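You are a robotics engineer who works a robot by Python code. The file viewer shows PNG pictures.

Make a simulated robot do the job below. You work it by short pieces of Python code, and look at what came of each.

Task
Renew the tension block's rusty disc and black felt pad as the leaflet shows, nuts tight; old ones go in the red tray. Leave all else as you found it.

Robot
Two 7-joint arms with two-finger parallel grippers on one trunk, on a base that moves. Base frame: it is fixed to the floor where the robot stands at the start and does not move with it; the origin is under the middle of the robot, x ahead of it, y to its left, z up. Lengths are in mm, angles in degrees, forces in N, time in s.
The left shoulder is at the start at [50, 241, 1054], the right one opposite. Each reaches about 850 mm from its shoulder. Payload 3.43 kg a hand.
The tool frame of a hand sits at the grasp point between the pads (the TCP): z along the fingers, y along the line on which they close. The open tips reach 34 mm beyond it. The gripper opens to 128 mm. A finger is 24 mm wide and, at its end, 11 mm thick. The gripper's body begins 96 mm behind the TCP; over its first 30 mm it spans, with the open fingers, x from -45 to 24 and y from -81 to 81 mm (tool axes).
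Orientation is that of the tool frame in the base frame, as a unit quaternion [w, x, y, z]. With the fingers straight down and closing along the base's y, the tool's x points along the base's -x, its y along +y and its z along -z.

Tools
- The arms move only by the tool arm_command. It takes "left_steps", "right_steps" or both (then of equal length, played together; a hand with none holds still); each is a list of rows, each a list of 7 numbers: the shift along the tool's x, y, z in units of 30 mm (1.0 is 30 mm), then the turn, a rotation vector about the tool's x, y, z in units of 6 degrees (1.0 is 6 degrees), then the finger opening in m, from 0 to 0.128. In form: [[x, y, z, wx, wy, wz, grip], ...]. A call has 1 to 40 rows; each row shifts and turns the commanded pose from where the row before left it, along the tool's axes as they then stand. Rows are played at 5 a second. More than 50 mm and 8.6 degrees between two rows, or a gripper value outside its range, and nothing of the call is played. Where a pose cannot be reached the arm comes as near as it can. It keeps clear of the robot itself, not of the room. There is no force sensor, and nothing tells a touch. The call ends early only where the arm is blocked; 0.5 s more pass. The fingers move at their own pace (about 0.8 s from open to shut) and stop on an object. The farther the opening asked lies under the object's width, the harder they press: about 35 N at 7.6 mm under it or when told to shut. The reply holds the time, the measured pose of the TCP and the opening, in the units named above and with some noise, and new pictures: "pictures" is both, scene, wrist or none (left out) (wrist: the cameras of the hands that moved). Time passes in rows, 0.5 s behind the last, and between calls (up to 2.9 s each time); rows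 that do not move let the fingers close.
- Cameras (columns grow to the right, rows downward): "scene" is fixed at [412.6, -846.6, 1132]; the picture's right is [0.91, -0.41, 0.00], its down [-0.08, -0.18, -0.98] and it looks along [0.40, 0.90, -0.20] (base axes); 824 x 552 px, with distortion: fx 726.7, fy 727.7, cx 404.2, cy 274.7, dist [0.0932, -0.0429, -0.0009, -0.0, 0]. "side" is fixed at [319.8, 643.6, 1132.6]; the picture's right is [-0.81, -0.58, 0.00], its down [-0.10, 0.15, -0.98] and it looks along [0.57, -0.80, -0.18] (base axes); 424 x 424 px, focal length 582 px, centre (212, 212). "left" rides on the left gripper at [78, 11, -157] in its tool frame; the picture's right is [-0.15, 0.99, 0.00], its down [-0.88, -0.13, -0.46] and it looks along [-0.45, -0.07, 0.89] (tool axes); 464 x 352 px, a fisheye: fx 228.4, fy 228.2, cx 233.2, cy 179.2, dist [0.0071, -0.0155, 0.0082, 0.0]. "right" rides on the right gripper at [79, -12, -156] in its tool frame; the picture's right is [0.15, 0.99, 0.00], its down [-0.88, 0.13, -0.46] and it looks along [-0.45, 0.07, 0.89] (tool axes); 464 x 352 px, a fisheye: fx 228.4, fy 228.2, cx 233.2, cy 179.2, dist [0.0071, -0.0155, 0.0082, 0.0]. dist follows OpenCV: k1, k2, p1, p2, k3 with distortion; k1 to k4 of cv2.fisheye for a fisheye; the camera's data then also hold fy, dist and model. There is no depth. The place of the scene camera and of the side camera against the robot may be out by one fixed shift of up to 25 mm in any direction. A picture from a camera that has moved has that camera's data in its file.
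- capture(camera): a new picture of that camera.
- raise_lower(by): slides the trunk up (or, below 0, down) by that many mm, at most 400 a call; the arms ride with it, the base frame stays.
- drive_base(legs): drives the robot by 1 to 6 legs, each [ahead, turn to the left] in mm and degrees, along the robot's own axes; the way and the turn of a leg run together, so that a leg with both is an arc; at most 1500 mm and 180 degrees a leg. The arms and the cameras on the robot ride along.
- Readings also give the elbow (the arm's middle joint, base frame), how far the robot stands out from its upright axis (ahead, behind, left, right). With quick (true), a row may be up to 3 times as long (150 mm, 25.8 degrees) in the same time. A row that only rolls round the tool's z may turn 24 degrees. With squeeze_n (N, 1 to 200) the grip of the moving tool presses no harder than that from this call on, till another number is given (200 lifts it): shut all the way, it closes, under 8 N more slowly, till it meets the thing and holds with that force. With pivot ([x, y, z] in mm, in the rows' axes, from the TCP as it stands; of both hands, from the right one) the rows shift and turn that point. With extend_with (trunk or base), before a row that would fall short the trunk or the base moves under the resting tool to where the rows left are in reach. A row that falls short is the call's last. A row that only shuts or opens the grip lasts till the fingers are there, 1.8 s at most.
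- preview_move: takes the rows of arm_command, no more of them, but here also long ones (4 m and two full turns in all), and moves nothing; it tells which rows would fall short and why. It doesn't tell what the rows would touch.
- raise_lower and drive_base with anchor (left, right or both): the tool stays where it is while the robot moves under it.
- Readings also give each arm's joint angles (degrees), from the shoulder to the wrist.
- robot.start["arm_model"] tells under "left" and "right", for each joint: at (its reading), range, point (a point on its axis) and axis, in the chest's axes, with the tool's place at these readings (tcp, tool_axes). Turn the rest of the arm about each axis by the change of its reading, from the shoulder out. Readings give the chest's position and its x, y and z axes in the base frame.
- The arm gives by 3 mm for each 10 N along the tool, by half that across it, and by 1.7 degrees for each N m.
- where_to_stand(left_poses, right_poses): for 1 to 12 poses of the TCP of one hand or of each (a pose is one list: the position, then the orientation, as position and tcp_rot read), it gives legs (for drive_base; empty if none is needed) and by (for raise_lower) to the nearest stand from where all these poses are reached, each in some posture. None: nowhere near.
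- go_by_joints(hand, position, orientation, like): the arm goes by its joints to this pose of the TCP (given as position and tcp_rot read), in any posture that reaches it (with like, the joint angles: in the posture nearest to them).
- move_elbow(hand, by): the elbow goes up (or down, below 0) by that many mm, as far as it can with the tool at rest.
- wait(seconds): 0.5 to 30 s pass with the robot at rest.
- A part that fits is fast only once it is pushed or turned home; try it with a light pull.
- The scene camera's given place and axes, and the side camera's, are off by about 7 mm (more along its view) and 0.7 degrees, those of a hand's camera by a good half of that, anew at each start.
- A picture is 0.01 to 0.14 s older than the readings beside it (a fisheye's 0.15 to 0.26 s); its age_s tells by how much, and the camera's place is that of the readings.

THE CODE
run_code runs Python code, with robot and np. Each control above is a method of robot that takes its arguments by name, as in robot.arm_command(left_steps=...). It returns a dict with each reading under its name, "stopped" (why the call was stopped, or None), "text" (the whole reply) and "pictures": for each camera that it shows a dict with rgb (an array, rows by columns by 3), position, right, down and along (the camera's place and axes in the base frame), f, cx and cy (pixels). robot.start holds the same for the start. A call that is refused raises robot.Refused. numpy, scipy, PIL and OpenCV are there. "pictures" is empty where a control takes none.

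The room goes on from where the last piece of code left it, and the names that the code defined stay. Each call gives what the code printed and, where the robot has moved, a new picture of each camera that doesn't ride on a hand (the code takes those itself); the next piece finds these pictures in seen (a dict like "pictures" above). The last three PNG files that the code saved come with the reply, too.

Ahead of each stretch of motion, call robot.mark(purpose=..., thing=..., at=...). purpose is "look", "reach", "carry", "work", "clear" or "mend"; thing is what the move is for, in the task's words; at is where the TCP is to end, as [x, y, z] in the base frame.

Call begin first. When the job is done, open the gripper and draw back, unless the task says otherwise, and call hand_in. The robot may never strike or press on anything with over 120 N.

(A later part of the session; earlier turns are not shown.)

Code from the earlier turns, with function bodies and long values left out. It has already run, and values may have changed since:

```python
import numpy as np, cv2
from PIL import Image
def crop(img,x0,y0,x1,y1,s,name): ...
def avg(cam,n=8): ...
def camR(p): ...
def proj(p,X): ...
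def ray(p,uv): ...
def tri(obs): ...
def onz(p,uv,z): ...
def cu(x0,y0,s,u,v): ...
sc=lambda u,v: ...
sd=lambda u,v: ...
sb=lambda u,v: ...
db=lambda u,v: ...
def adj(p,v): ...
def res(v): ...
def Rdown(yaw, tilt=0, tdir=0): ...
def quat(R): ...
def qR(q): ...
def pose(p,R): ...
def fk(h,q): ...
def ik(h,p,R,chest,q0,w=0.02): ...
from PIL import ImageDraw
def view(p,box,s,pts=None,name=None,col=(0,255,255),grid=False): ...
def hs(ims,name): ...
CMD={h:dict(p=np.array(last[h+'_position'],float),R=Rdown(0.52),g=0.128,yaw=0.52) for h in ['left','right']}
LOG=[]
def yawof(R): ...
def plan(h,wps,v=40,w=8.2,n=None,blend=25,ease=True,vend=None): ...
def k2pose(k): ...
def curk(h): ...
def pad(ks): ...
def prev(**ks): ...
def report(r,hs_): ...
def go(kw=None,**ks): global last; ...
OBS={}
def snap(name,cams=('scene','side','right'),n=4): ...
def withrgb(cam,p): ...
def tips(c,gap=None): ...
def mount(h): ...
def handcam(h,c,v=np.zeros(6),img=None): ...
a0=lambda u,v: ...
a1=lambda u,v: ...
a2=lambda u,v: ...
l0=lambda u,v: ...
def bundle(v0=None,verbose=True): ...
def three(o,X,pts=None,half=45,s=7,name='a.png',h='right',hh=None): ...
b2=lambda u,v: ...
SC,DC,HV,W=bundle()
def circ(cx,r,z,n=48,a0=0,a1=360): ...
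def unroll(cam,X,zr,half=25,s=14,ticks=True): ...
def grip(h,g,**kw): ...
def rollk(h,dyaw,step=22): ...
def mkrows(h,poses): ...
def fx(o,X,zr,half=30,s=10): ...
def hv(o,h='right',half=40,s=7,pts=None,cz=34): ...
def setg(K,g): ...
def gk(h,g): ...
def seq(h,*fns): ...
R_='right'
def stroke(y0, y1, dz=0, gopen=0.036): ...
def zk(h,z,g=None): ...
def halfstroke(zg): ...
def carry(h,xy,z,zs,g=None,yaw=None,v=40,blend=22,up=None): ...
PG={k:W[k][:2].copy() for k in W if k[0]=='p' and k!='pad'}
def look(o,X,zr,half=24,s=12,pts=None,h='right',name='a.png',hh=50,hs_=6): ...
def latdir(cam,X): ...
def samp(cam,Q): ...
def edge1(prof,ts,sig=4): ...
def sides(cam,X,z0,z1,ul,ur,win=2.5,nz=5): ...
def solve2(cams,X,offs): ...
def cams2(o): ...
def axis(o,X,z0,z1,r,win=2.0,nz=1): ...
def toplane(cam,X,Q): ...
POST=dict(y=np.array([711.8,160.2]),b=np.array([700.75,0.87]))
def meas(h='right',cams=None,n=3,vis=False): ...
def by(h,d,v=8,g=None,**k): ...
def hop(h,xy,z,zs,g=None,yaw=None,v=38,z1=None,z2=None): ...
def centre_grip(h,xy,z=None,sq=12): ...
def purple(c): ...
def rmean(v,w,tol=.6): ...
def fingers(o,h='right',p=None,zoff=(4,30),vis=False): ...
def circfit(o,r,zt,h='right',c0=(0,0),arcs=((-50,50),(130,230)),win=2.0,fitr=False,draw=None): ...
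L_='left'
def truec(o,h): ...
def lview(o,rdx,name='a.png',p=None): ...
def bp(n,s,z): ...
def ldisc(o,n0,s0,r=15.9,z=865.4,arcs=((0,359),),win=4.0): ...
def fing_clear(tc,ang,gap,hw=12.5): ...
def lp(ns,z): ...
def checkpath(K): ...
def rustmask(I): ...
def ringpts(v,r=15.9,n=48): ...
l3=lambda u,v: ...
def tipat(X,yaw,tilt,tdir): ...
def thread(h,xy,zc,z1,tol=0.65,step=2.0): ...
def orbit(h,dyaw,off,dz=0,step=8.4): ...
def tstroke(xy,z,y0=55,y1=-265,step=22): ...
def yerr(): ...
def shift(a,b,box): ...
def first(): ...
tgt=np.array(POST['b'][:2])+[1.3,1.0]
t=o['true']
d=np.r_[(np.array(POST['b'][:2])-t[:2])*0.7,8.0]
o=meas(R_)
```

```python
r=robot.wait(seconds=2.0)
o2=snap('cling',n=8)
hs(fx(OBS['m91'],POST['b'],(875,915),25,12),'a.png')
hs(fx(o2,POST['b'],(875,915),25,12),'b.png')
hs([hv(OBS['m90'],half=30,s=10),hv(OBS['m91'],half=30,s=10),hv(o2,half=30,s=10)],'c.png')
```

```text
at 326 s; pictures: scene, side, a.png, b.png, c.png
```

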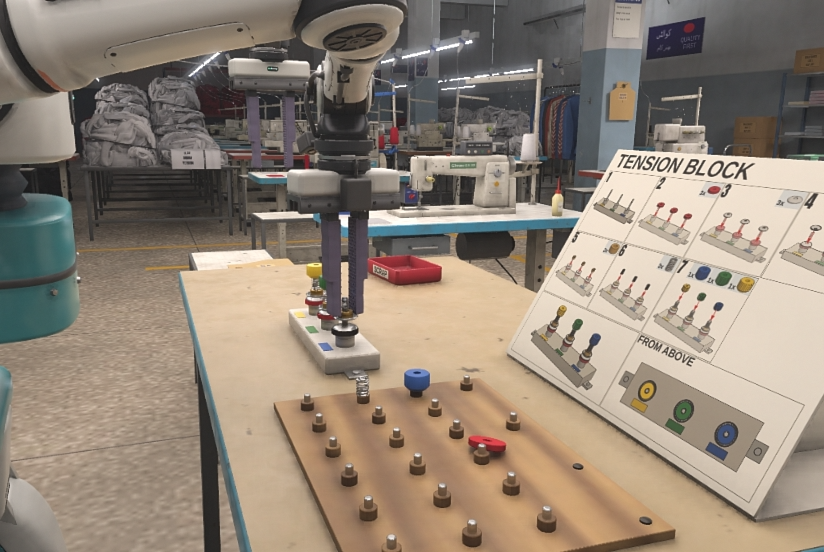

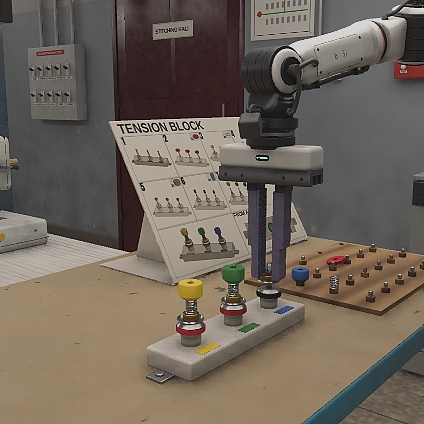

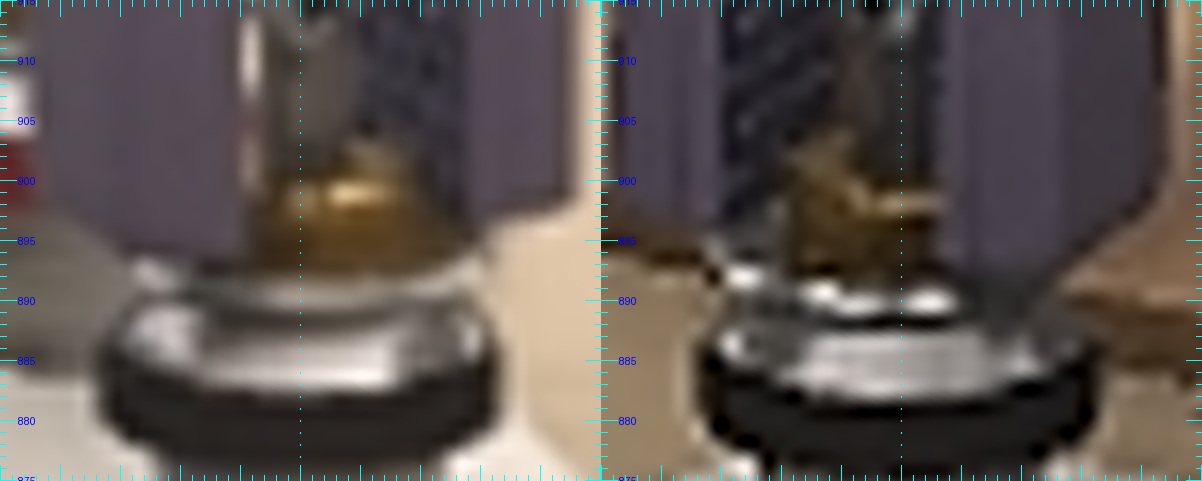

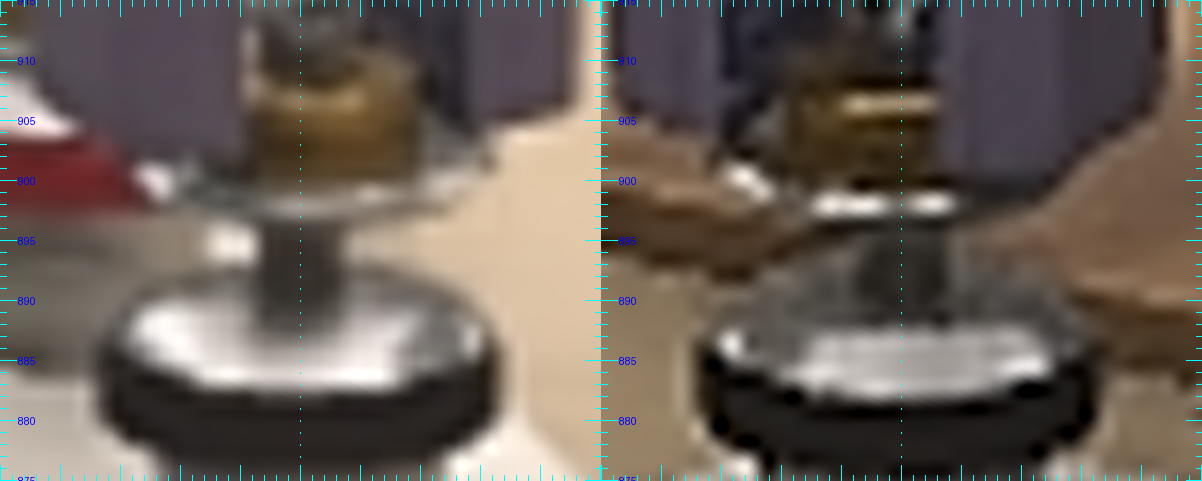

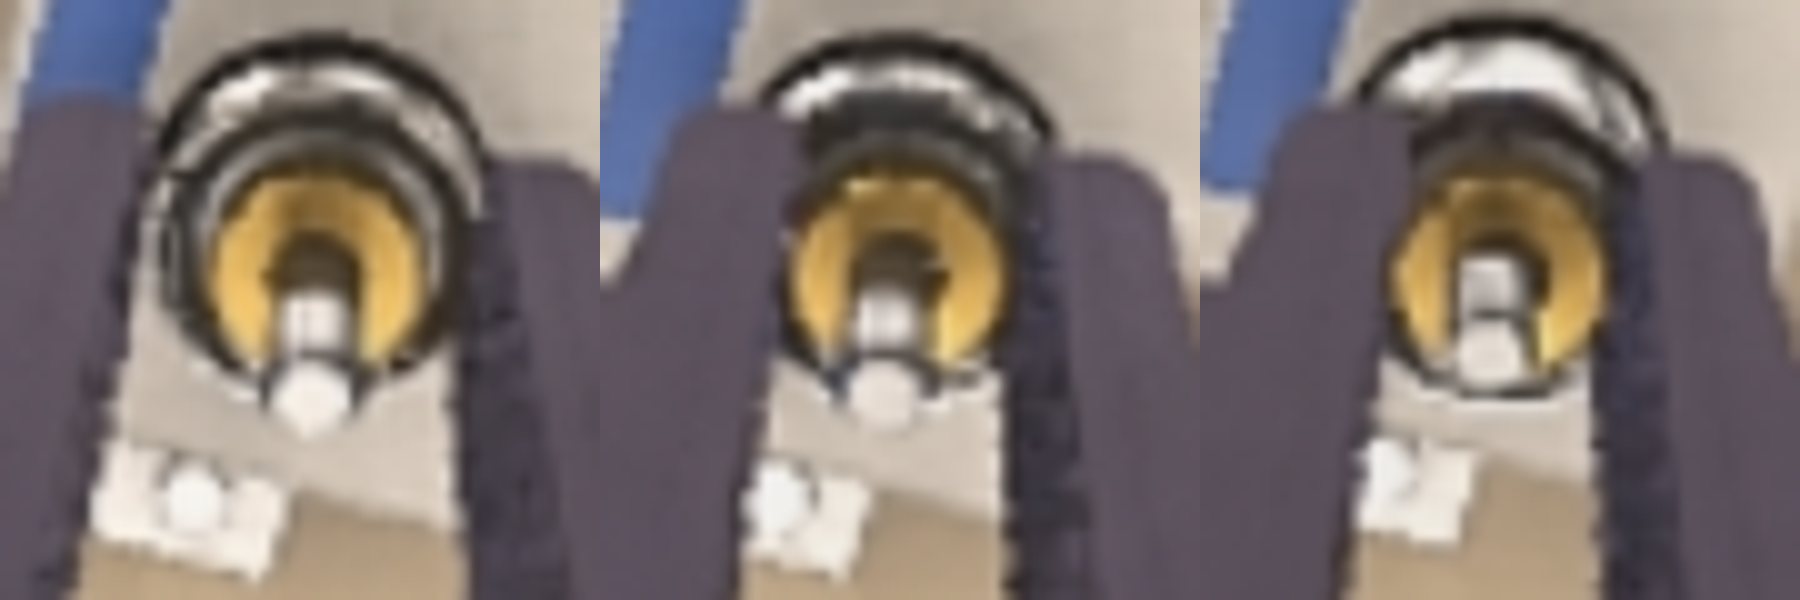

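```python
robot.mark(purpose='mend',thing='upper disc with the brass cup',at=[702.9,0.9,923.5])
c=CMD[R_]['p']
go(dict(squeeze_n=200) and None,right=by(R_,[-0.5,-0.6,-7.3],v=4))
go(dict(squeeze_n=200),right=seq(R_,lambda:gk(R_,0.040),lambda:by(R_,[0,0,-8.6],v=6)))
o=meas(R_)
hs(fx(o,POST['b'],(870,950),35,8)+[hv(o,half=60,s=5)],'a.png')
```

```text
R cmd [7.029e+02 9.000e-01 9.322e+02] yaw -85.0 | meas-cmd [-2.7 -1.4 -1.6] rot [ 0.23  0.25 -0.38] gap 17.2 q [103, 22, -108, 100, -80, 76, -20] chest z 1176.5
R cmd [7.029e+02 9.000e-01 9.236e+02] yaw -85.0 | meas-cmd [-1.5 -3.1 -1. ] rot [ 0.16  0.01 -0.38] gap 40.2 q [102, 22, -108, 100, -81, 75, -19] chest z 1176.6
  m93 true [ 7.0211e+02 -3.4000e-01  9.2391e+02] -read [0.7 1.9 1.3] -cmd [-0.8 -1.2  0.3]
at 329 s; pictures: scene, side, a.png
```

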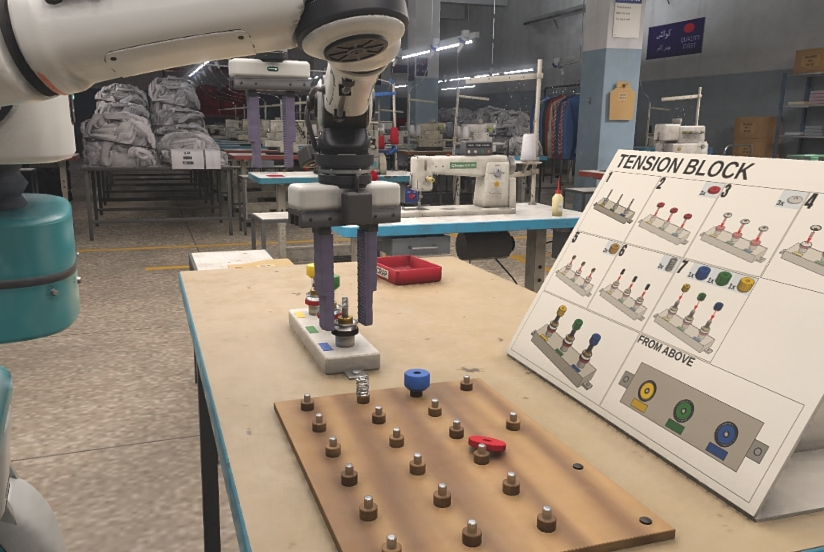

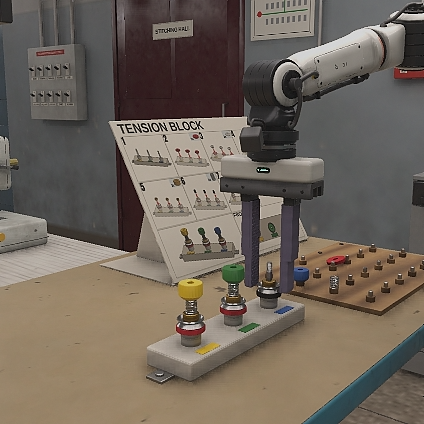

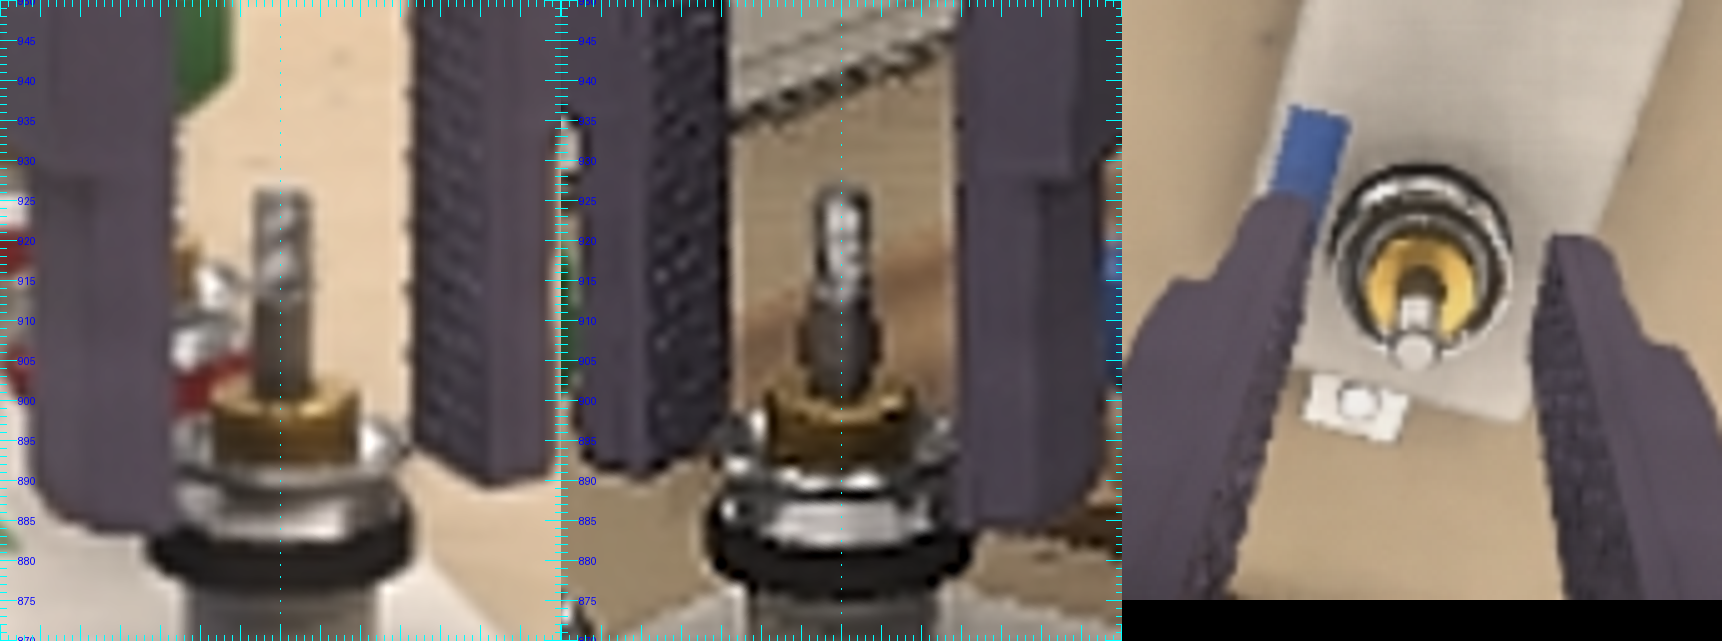

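```python
robot.mark(purpose='reach',thing='upper disc with the brass cup',at=[701.8,2.0,923.5])
centre_grip(R_,np.array(POST['b'][:2])+[0.2,-0.1],None,7)
o=meas(R_)
robot.mark(purpose='carry',thing='upper disc with the brass cup',at=[*(np.array(PG['p21'][:2])+[2.5,0.3]),889])
t=o['true']; d=np.r_[(np.array(POST['b'][:2])-t[:2])*0.7,9.0]
go(right=by(R_,d,v=3))
o=meas(R_)
hs(fx(o,POST['b'],(870,950),35,8)+[hv(o,half=60,s=5)],'a.png')
```

```text
R cmd [701.7   2.  923.6] yaw -85.0 | meas-cmd [-1.4 -3.1 -0.5] rot [ 0.16  0.01 -0.38] gap 29.0 q [103, 22, -108, 100, -81, 75, -19] chest z 1176.6
  m94 true [7.0085e+02 1.3000e-01 9.2422e+02] -read [0.5 1.2 1.1] -cmd [-0.9 -1.9  0.6]
R cmd [701.7   2.5 932.6] yaw -85.0 | meas-cmd [-0.7 -1.8 -1. ] rot [-0.08 -0.08 -0.46] gap 29.1 q [103, 22, -107, 100, -80, 76, -19] chest z 1176.5
  m95 true [700.96   1.57 932.66] -read [-0.   0.9  1.1] -cmd [-0.7 -0.9  0.1]
at 332 s; pictures: scene, side, a.png
```

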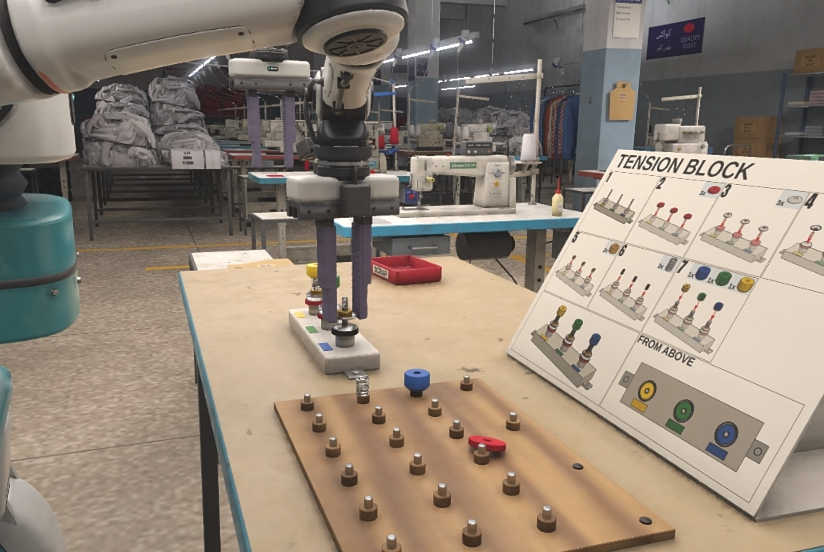

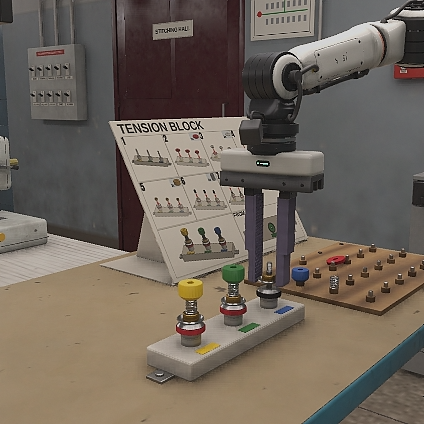

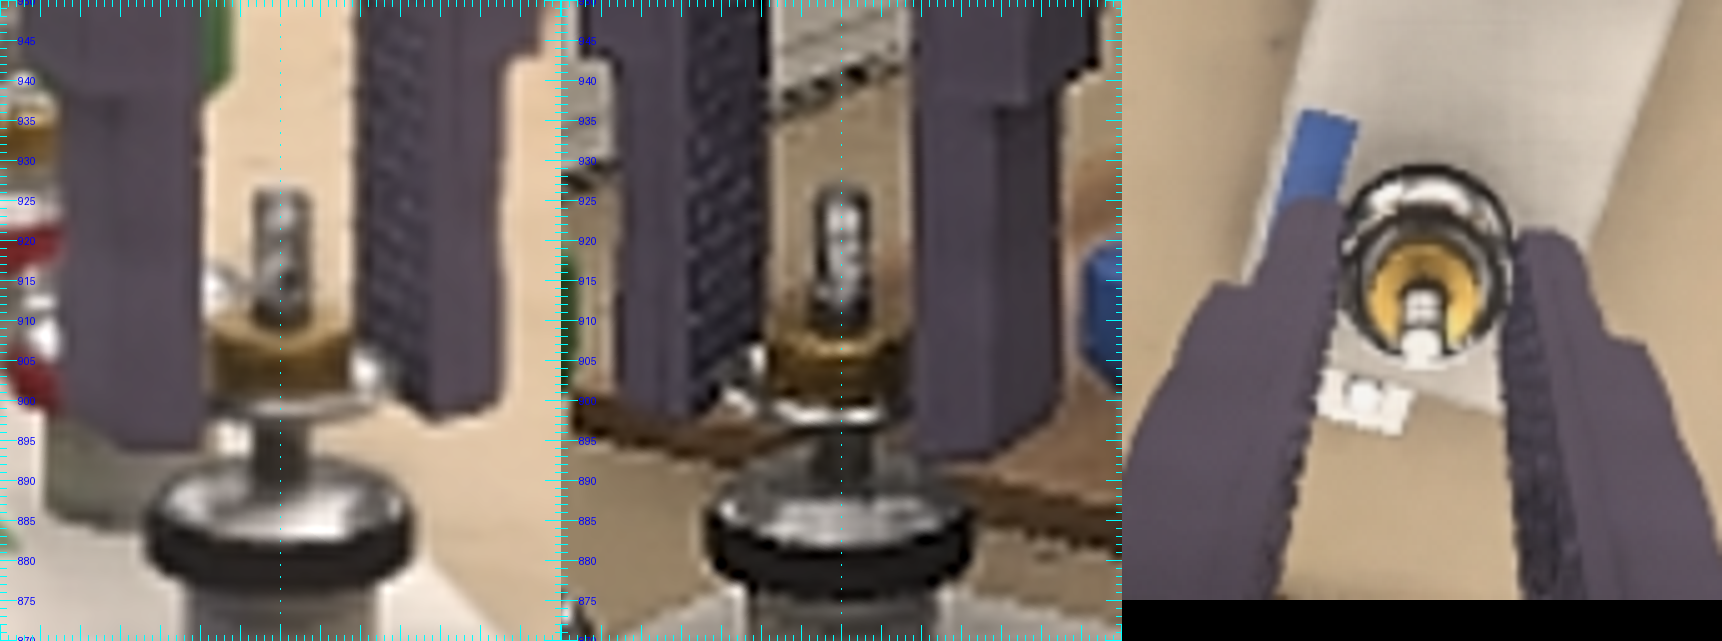

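```python
tgt=np.array(PG['p21'][:2])+[2.5,0.0]
go(right=seq(R_,lambda:by(R_,[0,-0.3,33],v=4.5),lambda:hop(R_,tgt,903.5,980,v=26,z1=980,z2=945)))
o=meas(R_)
print(circfit(o,15,29.5,R_,fitr=True))
hs(fx(o,PG['p21'],(840,920),35,8)+[hv(o,half=60,s=5)],'a.png')
hs(fx(o,POST['b'],(860,935),30,8),'b.png')
```

```text
R cmd [ 729.  -206.2  903.5] yaw -85.0 | meas-cmd [-4.7 -3.3 -0.7] rot [-0.16 -0.01 -0.46] gap 29.1 q [103, 53, -114, 104, -86, 76, -45] chest z 1176.9
  m96 true [ 725.41 -207.93  903.61] -read [1.1 1.6 0.8] -cmd [-3.5 -1.8  0.1]
(array([0.45, 0.07]), 14.45, 0.14)
at 337 s; pictures: scene, side, a.png, b.png
```

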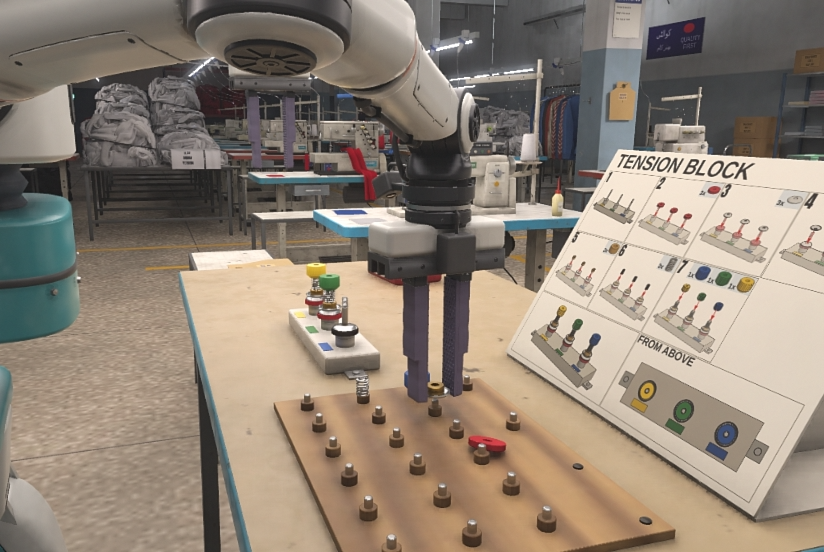

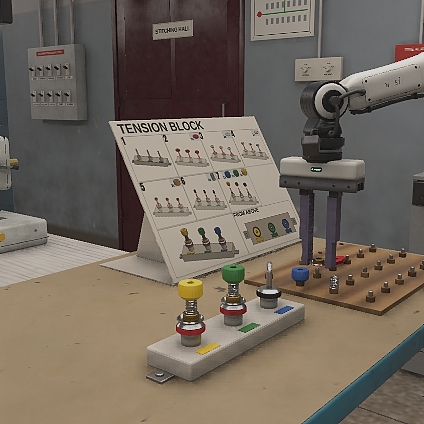

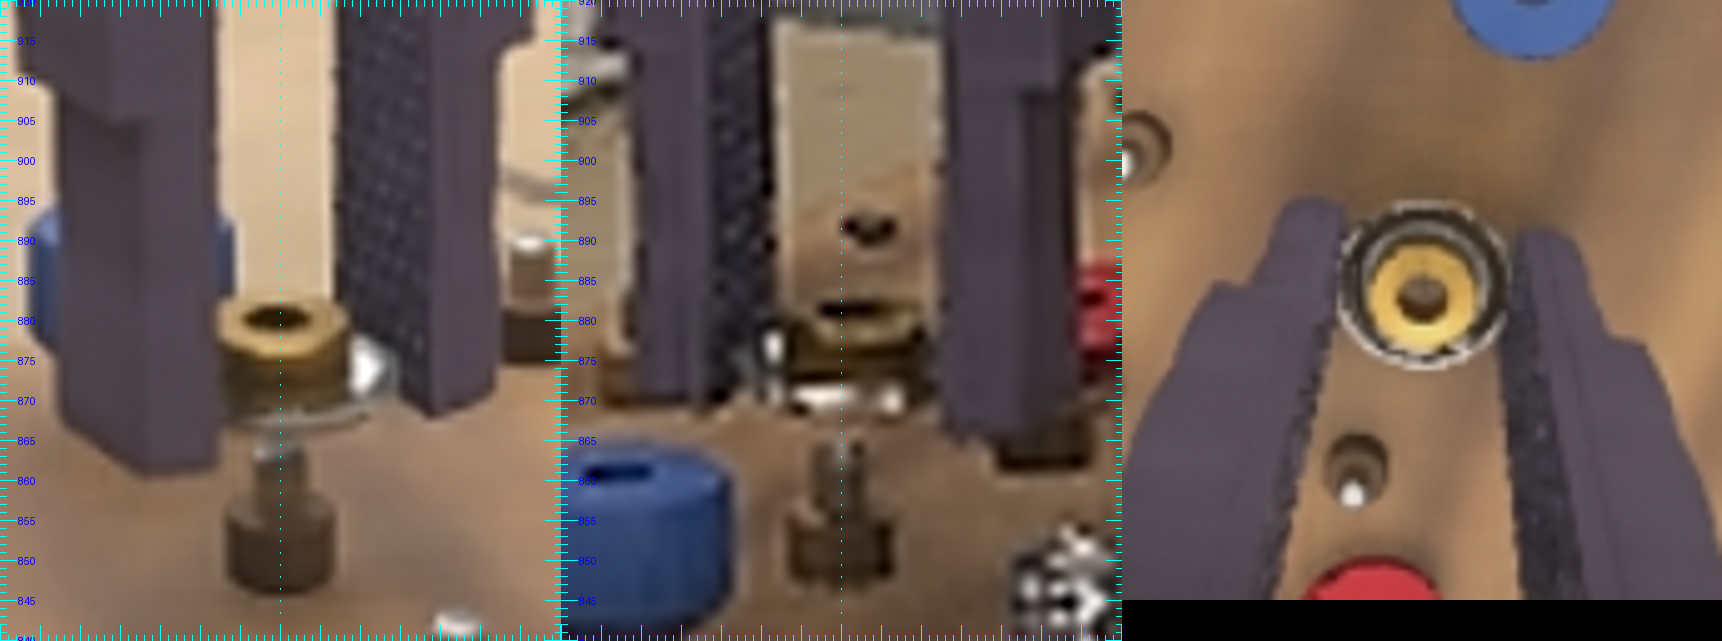

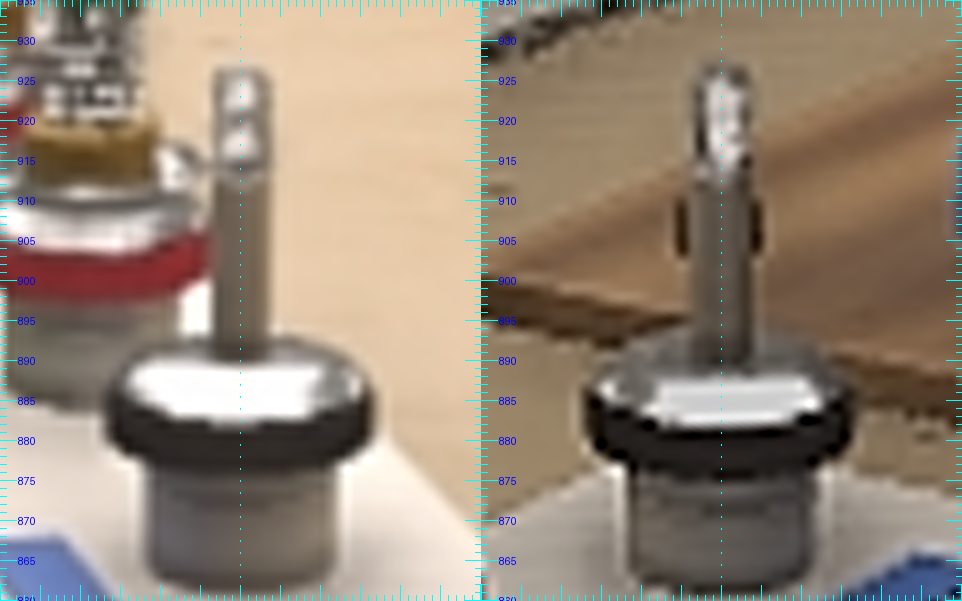

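```python
o=thread(R_,np.array(PG['p21'][:2])-[0,0.4],898.7,890.6)
print(circfit(o,15,29.5,R_,fitr=True))
hs(fx(o,PG['p21'],(840,920),35,8)+[hv(o,half=60,s=5)],'a.png')
```

```text
R cmd [ 730.  -204.8  900.5] yaw -85.0 | meas-cmd [-4.2 -2.  -1.4] rot [-0.17  0.15 -0.38] gap 29.1 q [102, 52, -114, 103, -86, 75, -45] chest z 1176.8
  m97 true [ 727.31 -206.4   900.65] -read [1.5 0.4 1.5] -cmd [-2.7 -1.6  0.1]
R cmd [ 729.1 -205.   900.5] yaw -85.0 | meas-cmd [-3.2 -2.6 -1.8] rot [-0.16 -0.01 -0.38] gap 29.1 q [102, 52, -114, 104, -86, 75, -45] chest z 1176.8
  m98 true [ 726.34 -206.21  900.4 ] -read [0.4 1.4 1.7] -cmd [-2.8 -1.3 -0.1]
  err [ 0.11 -0.35]
R cmd [ 729.2 -205.2  890.7] yaw -85.0 | meas-cmd [-3.8 -2.3 -0.3] rot [-0.16 -0.01 -0.38] gap 29.1 q [101, 52, -114, 103, -87, 74, -45] chest z 1176.8
  m99 true [ 726.35 -206.86  891.82] -read [0.9 0.6 1.4] -cmd [-2.9 -1.7  1.1]
(array([0.45, 0.06]), 14.4, 0.13)
at 339 s; pictures: scene, side, a.png
```

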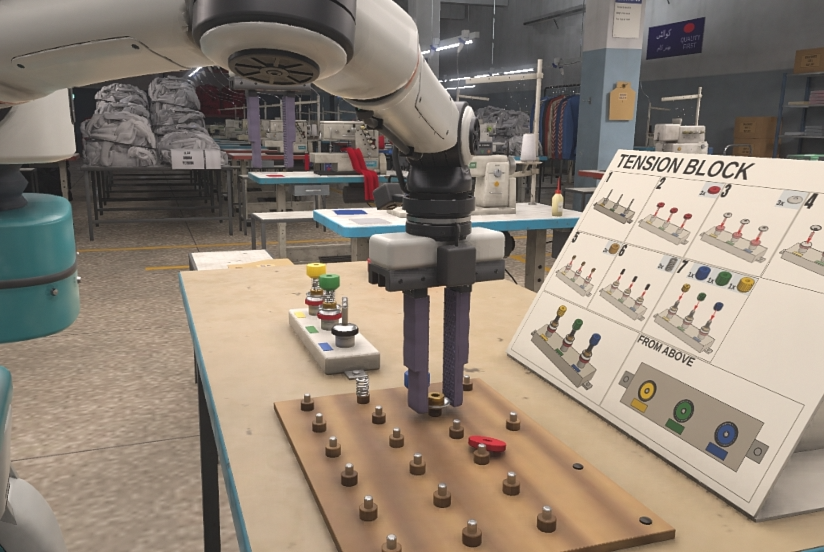

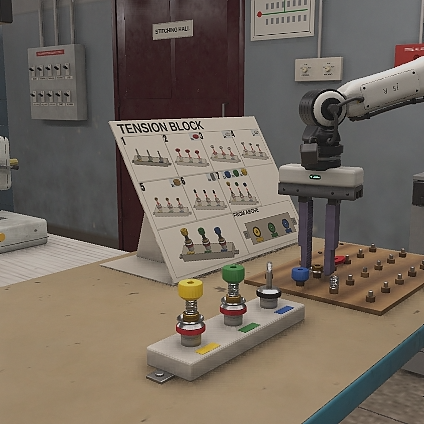

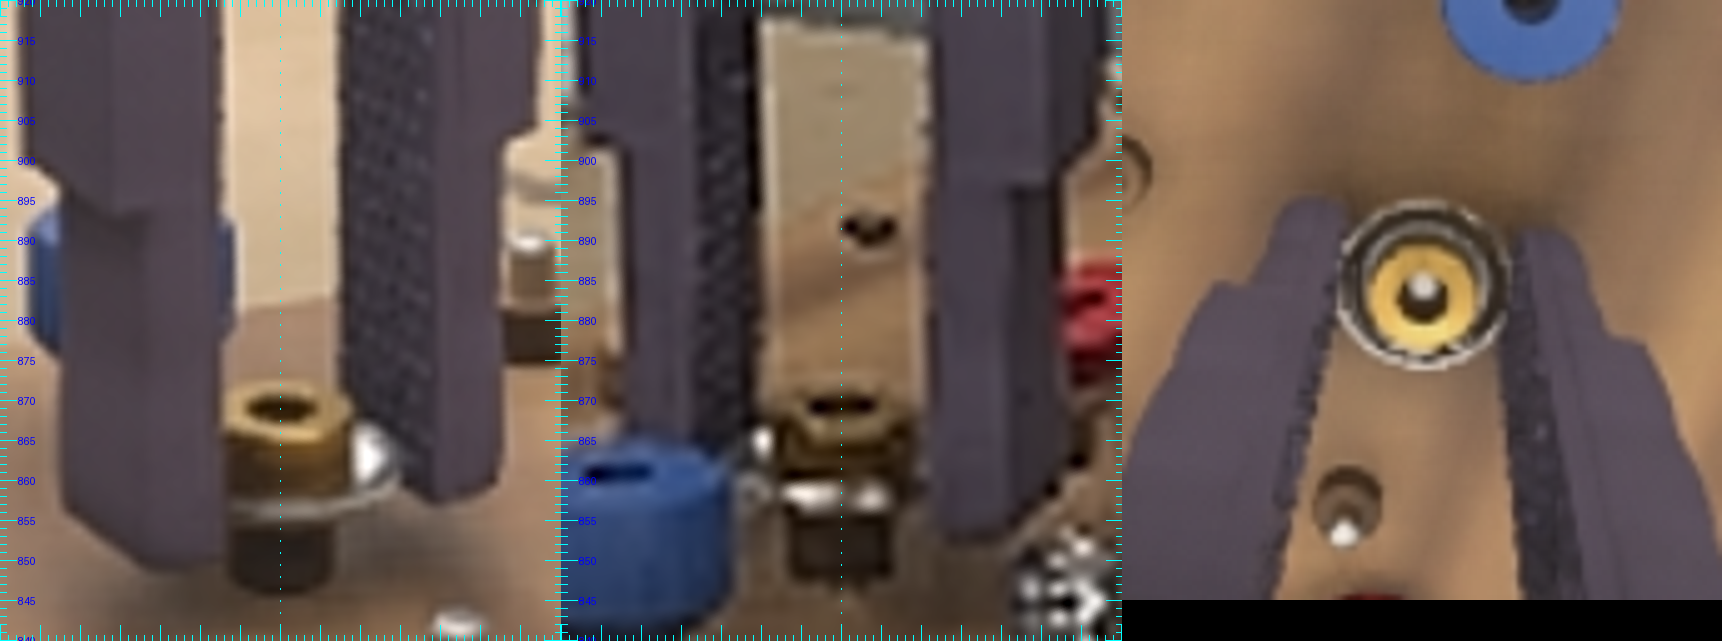

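```python
for i,(c,r) in enumerate(LOG):
    g=r['left_finger_gap']
    if i>0 and (np.linalg.norm(c['left']['p']-LOG[i-1][0]['left']['p'])>0.01 or c['left']['g']!=LOG[i-1][0]['left']['g']):
        print(i,c['left']['p'].round(1),round(float(c['left']['yaw'])),c['left']['tv'].round(0),c['left']['g'],'|',(np.array(r['left_position'])-c['left']['p']).round(1),g)
for P,yaw in [((620,-171,884),95),((620,-171,884),50),((620,-171,884),5),((780,-10,876),95)]:
    try:
        K=plan(L_,[dict(p=[P[0],P[1],1000],yaw=yaw),dict(p=P)],v=45)
        prev(left=K)
    except Exception as e: print(P,yaw,e)
```

```text
30 [711.8 160.2 974. ] 95 [0. 0.] 0.012 | [ 0.  -1.1  1.7] 11.6
31 [710.9 162.6 955. ] 95 [0. 0.] 0.012 | [-0.1 -1.3  6.7] 11.6
32 [710.9 167.  957.2] 95 [0. 0.] 0.012 | [ 1.9 -4.3  5.6] 11.6
33 [710.5 169.  958.2] 95 [0. 0.] 0.012 | [ 2.  -2.4  2. ] 11.6
34 [720.3 108.1 901.5] 60 [0. 0.] 0.042 | [ 1.7 -0.4  1. ] 42.0
35 [719.  107.5 896.3] 60 [0. 0.] 0.042 | [3.  0.4 1.6] 42.2
36 [719.  107.5 896.3] 60 [0. 0.] 0.0 | [ 0.8 -0.2  5. ] 23.1
37 [719.  107.5 893.8] 60 [0. 0.] 0.037 | [ 0.5 -0.1  4.6] 37.0
38 [719.  107.5 893.8] 60 [0. 0.] 0.029 | [ 0.9 -0.6  4.6] 30.4
39 [722.9 114.5 901.3] 60 [0. 0.] 0.029 | [2.3 0.4 0.9] 30.4
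40 [719.  107.5 894.6] 60 [0. 0.] 0.035 | [1.6 0.6 3.5] 34.6
41 [719.  107.5 894.6] 60 [0. 0.] 0.0 | [ 1.8 -0.3  3.2] 28.0
42 [719.  107.5 900.6] 60 [0. 0.] 0.0 | [ 0.9 -0.6  1.8] 15.0
43 [733.  106.5 898.6] 60 [0. 0.] 0.01 | [ 0.1 -0.3  4. ] 10.3
44 [726.8 106.5 897.7] 60 [0. 0.] 0.04 | [1.5 0.1 1.1] 40.2
45 [739.   99.6 897.9] 60 [0. 0.] 0.04 | [ 1.2 -0.   1.4] 40.2
46 [753.5 102.5 906. ] -4 [0. 0.] 0.04 | [ 0.5 -0.6  0.1] 40.2
47 [752.9 102.2 892. ] -4 [0. 0.] 0.04 | [ 1.  -0.3  1.2] 40.2
48 [752.9 102.2 892. ] -4 [0. 0.] 0.0 | [ 1.  -0.3  1.1] 0.1
49 [726.6 110.6 897.9] 86 [0. 0.] 0.042 | [1.3 1.9 0.3] 42.1
50 [742.1 107.5 898.5] 86 [0. 0.] 0.042 | [0.7 0.9 1.5] 42.1
51 [745.7 107.2 898.5] 86 [0. 0.] 0.042 | [ 1.4 -0.8  1.5] 42.1
52 [752.5 104.6 907. ] -4 [0. 0.] 0.04 | [ 1.5 -0.3  0.6] 39.9
53 [749.7 101.6 893. ] -4 [0. 0.] 0.04 | [ 2.5 -0.5  5.1] 39.9
54 [752.7 100.9 892. ] -4 [0. 0.] 0.04 | [ 2.  -0.9  6.2] 40.0
55 [754.5 100.9 892. ] -4 [0. 0.] 0.04 | [ 1.5 -1.2  1.4] 40.1
56 [751.8 100.8 892. ] -4 [0. 0.] 0.04 | [1.9 1.8 0.2] 39.9
57 [751.8 100.8 892. ] -4 [0. 0.] 0.026 | [3.4 1.8 0.9] 25.9
58 [743.8 151.5 898.6] -4 [0. 0.] 0.042 | [ 1.7 -2.1  1.8] 42.2
59 [740.7 146.  897.8] -49 [0. 0.] 0.042 | [0.6 0.3 2.5] 41.6
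60 [740.4 147.5 897.9] -4 [0. 0.] 0.042 | [ 1.2 -0.   0.2] 41.6
61 [741.6 165.5 898.3] 8 [0. 0.] 0.042 | [-0.7  1.5  2.3] 41.7
62 [743.3 184.4 898. ] 1 [0. 0.] 0.042 | [-0.6  0.2  0.8] 41.7
63 [746.4 198.7 898. ] -7 [0. 0.] 0.042 | [ 1.4 -0.2  1.8] 41.7
64 [746.9 194.7 889.8] 38 [0. 0.] 0.045 | [ 0.4 -0.4 -0.1] 44.4
65 [748.  194.2 889.8] 38 [0. 0.] 0.0 | [0.6 0.1 0.3] 29.0
66 [748.  194.2 899.8] 38 [0. 0.] 0.0 | [2.2 1.4 0.5] 29.0
67 [953.1 465.5 883.1] 8 [16.  3.] 0.0 | [0.1 3.2 1.2] 29.0
68 [953.1 465.5 880.6] 8 [16.  3.] 0.0 | [-1.1  2.5  1.2] 29.0
69 [953.1 465.5 880.6] 8 [16.  3.] 0.04 | [-1.1  2.4  1.1] 40.0
70 [ 860.  455. 1010.] 35 [8. 2.] 0.04 | [-0.8  3.1  1.5] 40.0
71 [ 720.  440. 1090.] 90 [0. 0.] 0.044 | [-1.8  1.3  2.4] 44.1
{'left': 19} left hand would fall short: row 14, 15, 16 (row 14: the arm would meet the robot's body; short by 11.0 mm and 0.0 degrees; no clear posture reaches the last pose from here; it does with the tool turned by [-30.0, -3.0, 0.0] degrees about the base axes; with extend_with the robot looks for a place from which the rows are in reach)
{'left': 19} left hand would fall short: row 14, 15, 16 (row 14: the arm would meet the robot's body; short by 10.0 mm and 1.0 degrees; no clear posture reaches the last pose from here; it does with the tool turned by [-30.0, -3.0, 0.0] degrees about the base axes; with extend_with the robot looks for a place from which the rows are in reach)
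{'left': 19} left hand would fall short: row 14, 15, 16 (row 14: the arm would meet the robot's body; short by 8.0 mm and 1.0 degrees; no clear posture reaches the last pose from here; it does with the tool turned by [-30.0, -3.0, 0.0] degrees about the base axes; with extend_with the robot looks for a place from which the rows are in reach)
{'left': 15} every row is in reach
at 339 s; pictures: scene, side
```

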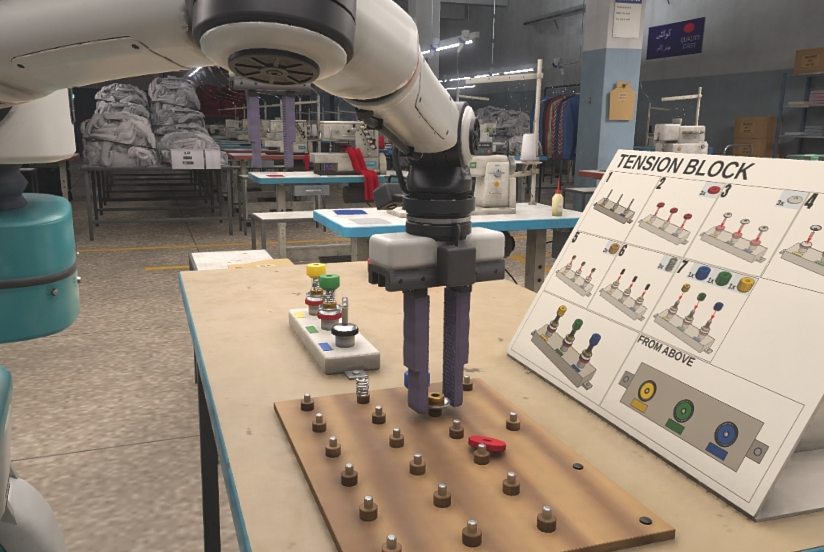

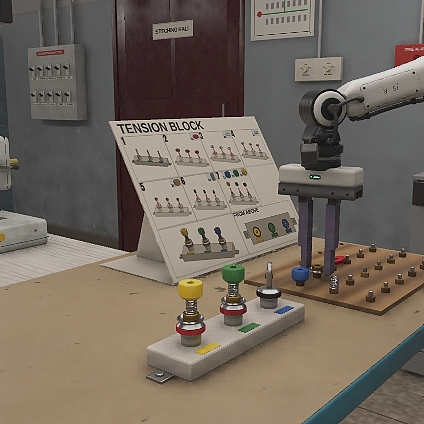

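```python
robot.mark(purpose='clear',thing='upper disc with the brass cup',at=[*CMD[R_]['p'][:2],930])
go(dict(squeeze_n=200),right=gk(R_,0.040))
tgt=np.array(POST['b'][:2])+[1.5,1.3]
robot.mark(purpose='reach',thing='black felt pad',at=[*tgt,914])
go(right=hop(R_,tgt,914.0,985,g=0.045,z1=945,z2=980))
o=meas(R_)
hs(fx(o,POST['b'],(860,940),35,8)+[hv(o,half=60,s=5)],'a.png')
hs(fx(o,PG['p21'],(840,885),30,8),'b.png')
Kr=plan(R_,[dict(dz=80),dict(p=[640,-450,1060])],v=60)
for P,yaw in [((657,-174,884),86)]:
    K=plan(L_,[dict(p=[P[0],P[1],1000],yaw=yaw),dict(p=P)],v=45)
    prev(left=K,right=Kr)
```

```text
R cmd [ 729.2 -205.2  890.7] yaw -85.0 | meas-cmd [-3.8 -2.3 -0.5] rot [-0.16 -0.01 -0.38] gap 39.9 q [101, 52, -114, 103, -87, 74, -45] chest z 1176.8
R cmd [702.2   2.2 914. ] yaw -85.0 | meas-cmd [-3.  -0.9 -0.3] rot [ 0.01 -0.16 -0.38] gap 44.9 q [102, 22, -109, 100, -82, 74, -18] chest z 1177.0
  m100 true [700.11   1.67 914.49] -read [0.8 0.4 0.8] -cmd [-2.1 -0.5  0.5]
Traceback (most recent call last):
  File "code110", line 7, in <module>
    hs(fx(o,POST['b'],(860,940),35,8)+[hv(o,half=60,s=5)],'a.png')
                                       ~~^^^^^^^^^^^^^^^
  File "code16", line 26, in hv
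    cam=handcam(h,o['cmd'][h],HV[h],o[h]); c=o['cmd'][h]; u,v=np.round(proj(handcam(h,c),c['p']+c['R']@[0,0,cz])[0]).astype(int)
  File "code13", line 11, in handcam
    q=dict(P[h]); M=MT[h]['M']@Rot.from_rotvec(np.radians(v[3:6])).as_matrix().T@c['R'].T
           ~^^^
TypeError: tuple indices must be integers or slices, not str
at 343 s; pictures: scene, side
```

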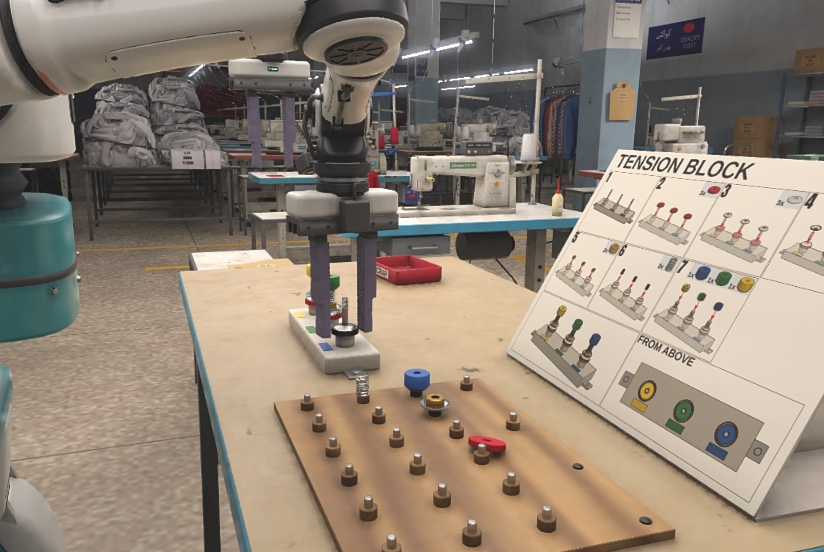

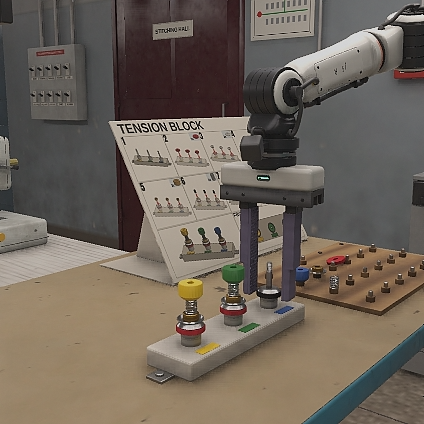

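```python
P=robot.start['pictures']
print(P.keys())
hs(fx(o,POST['b'],(860,940),35,8)+[hv(o,half=60,s=5)],'a.png')
hs(fx(o,PG['p21'],(840,885),30,8),'b.png')
Kr=plan(R_,[dict(dz=80),dict(p=[640,-450,1060])],v=60)
Kl=plan(L_,[dict(p=[657,-174,1000],yaw=86),dict(p=[657,-174,884])],v=45)
_=prev(left=Kl,right=Kr)
```

```text
dict_keys(['scene', 'right', 'left', 'side'])
{'left': 19, 'right': 19} left hand would fall short: row 14, 15, 16, 17, 18, 19 (row 14: the arm would meet the robot's body; short by 19.0 mm and 0.0 degrees; no clear posture reaches the last pose from here; with extend_with the robot looks for a place from which the rows are in reach)
at 343 s; pictures: scene, side, a.png, b.png
```

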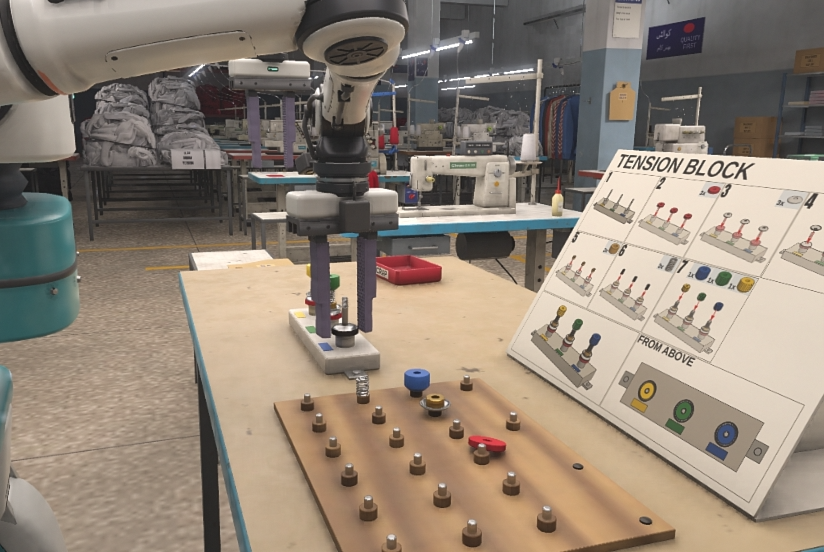

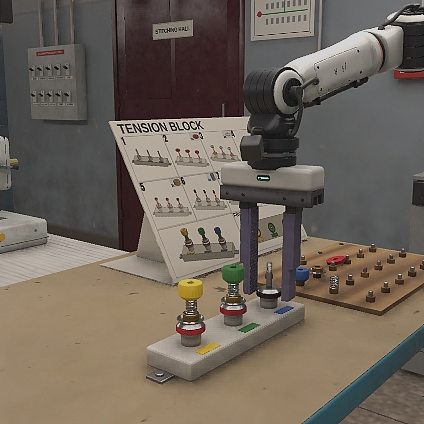

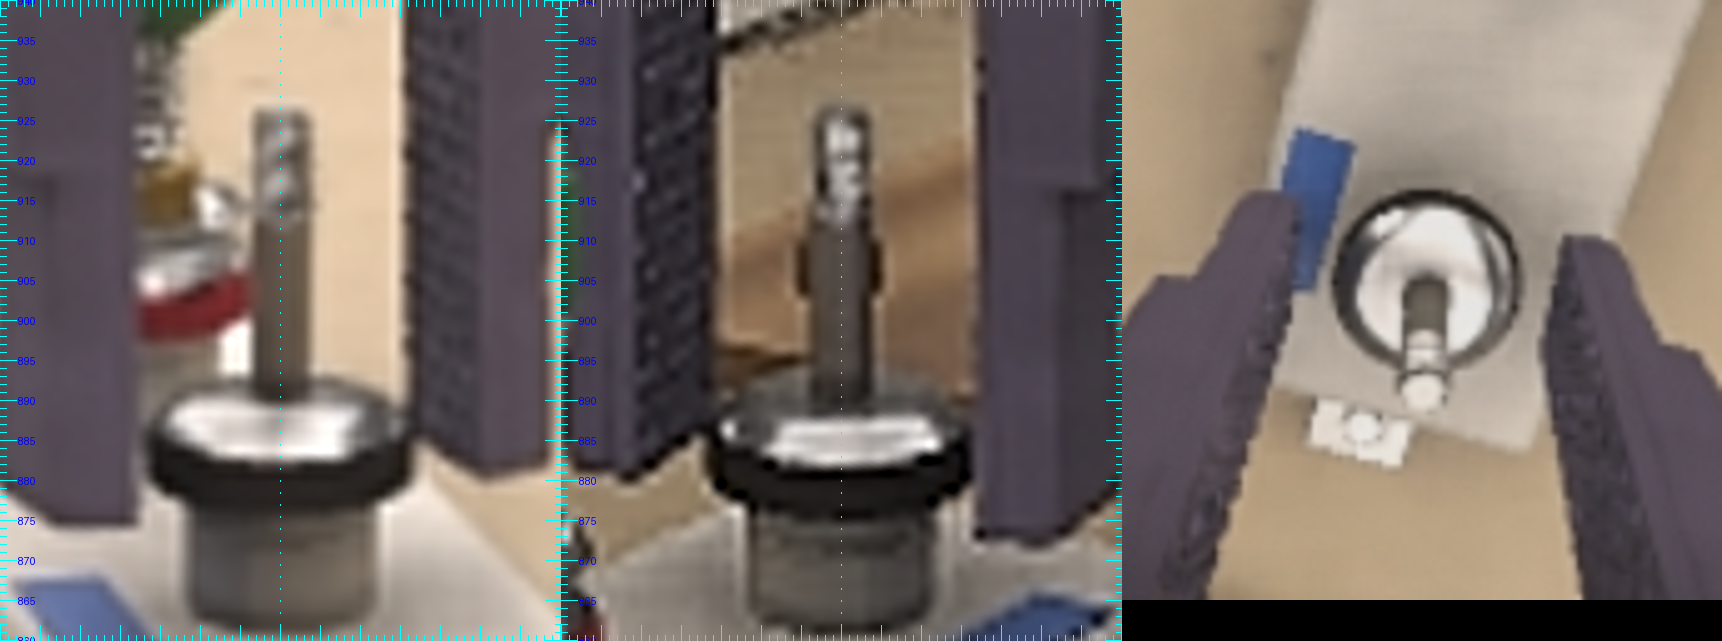

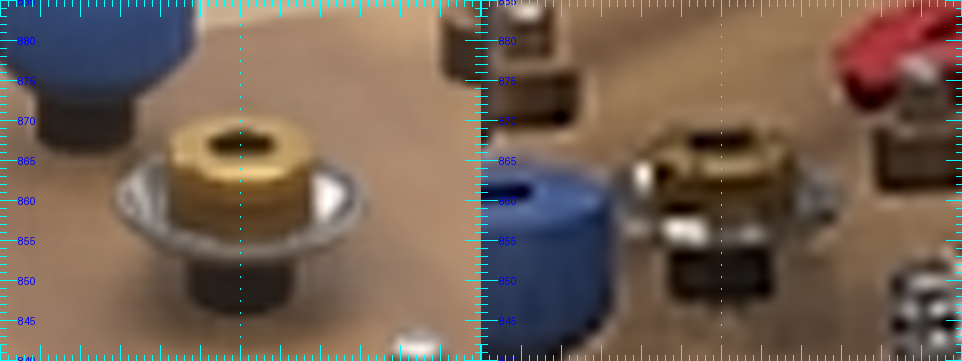

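```python
def ortho(cam,z,xr,yr,s=4):
    xs=np.arange(xr[0],xr[1],1/s); ys=np.arange(yr[1],yr[0],-1/s); XX,YY=np.meshgrid(xs,ys); Q=np.stack([XX,YY,np.full_like(XX,z)],-1)
    im=Image.fromarray(np.clip(samp(cam,Q),0,255).astype(np.uint8)); dr=ImageDraw.Draw(im)
    st=10 if s<8 else 5
    for x in range(int(np.ceil(xr[0]/st)*st),int(xr[1]),st):
        dr.line([((x-xr[0])*s,0),((x-xr[0])*s,8)],fill=(0,255,255))
        if x%(2*st)==0: dr.text(((x-xr[0])*s-8,9),str(x),fill=(0,0,255))
    for y in range(int(np.ceil(yr[0]/st)*st),int(yr[1]),st):
        dr.line([(0,(yr[1]-y)*s),(8,(yr[1]-y)*s)],fill=(0,255,255))
        if y%(2*st)==0: dr.text((10,(yr[1]-y)*s-5),str(y),fill=(0,0,255))
    return im
oo=OBS['m96']
hs([ortho(withrgb(SC,oo['scene']),840.5,(540,760),(-170,30),3),ortho(withrgb(DC,oo['side']),840.5,(540,760),(-170,30),3)],'a.png')
for X_ in [(660,-78),(650,-60)]:
    Kl=plan(L_,[dict(p=[*X_,1000],yaw=86),dict(p=[*X_,875])],v=45)
    _=prev(left=Kl,right=Kr)
_=prev(right=plan(R_,[dict(dz=60),dict(p=[660,-78,950]),dict(p=[660,-78,875]),dict(p=[640,-78,900],yaw=-4),dict(p=[640,-78,875])],v=45))
```

```text
{'left': 17, 'right': 17} every row is in reach
{'left': 17, 'right': 17} every row is in reach
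{'right': 17} every row is in reach
at 343 s; pictures: scene, side, a.png
```

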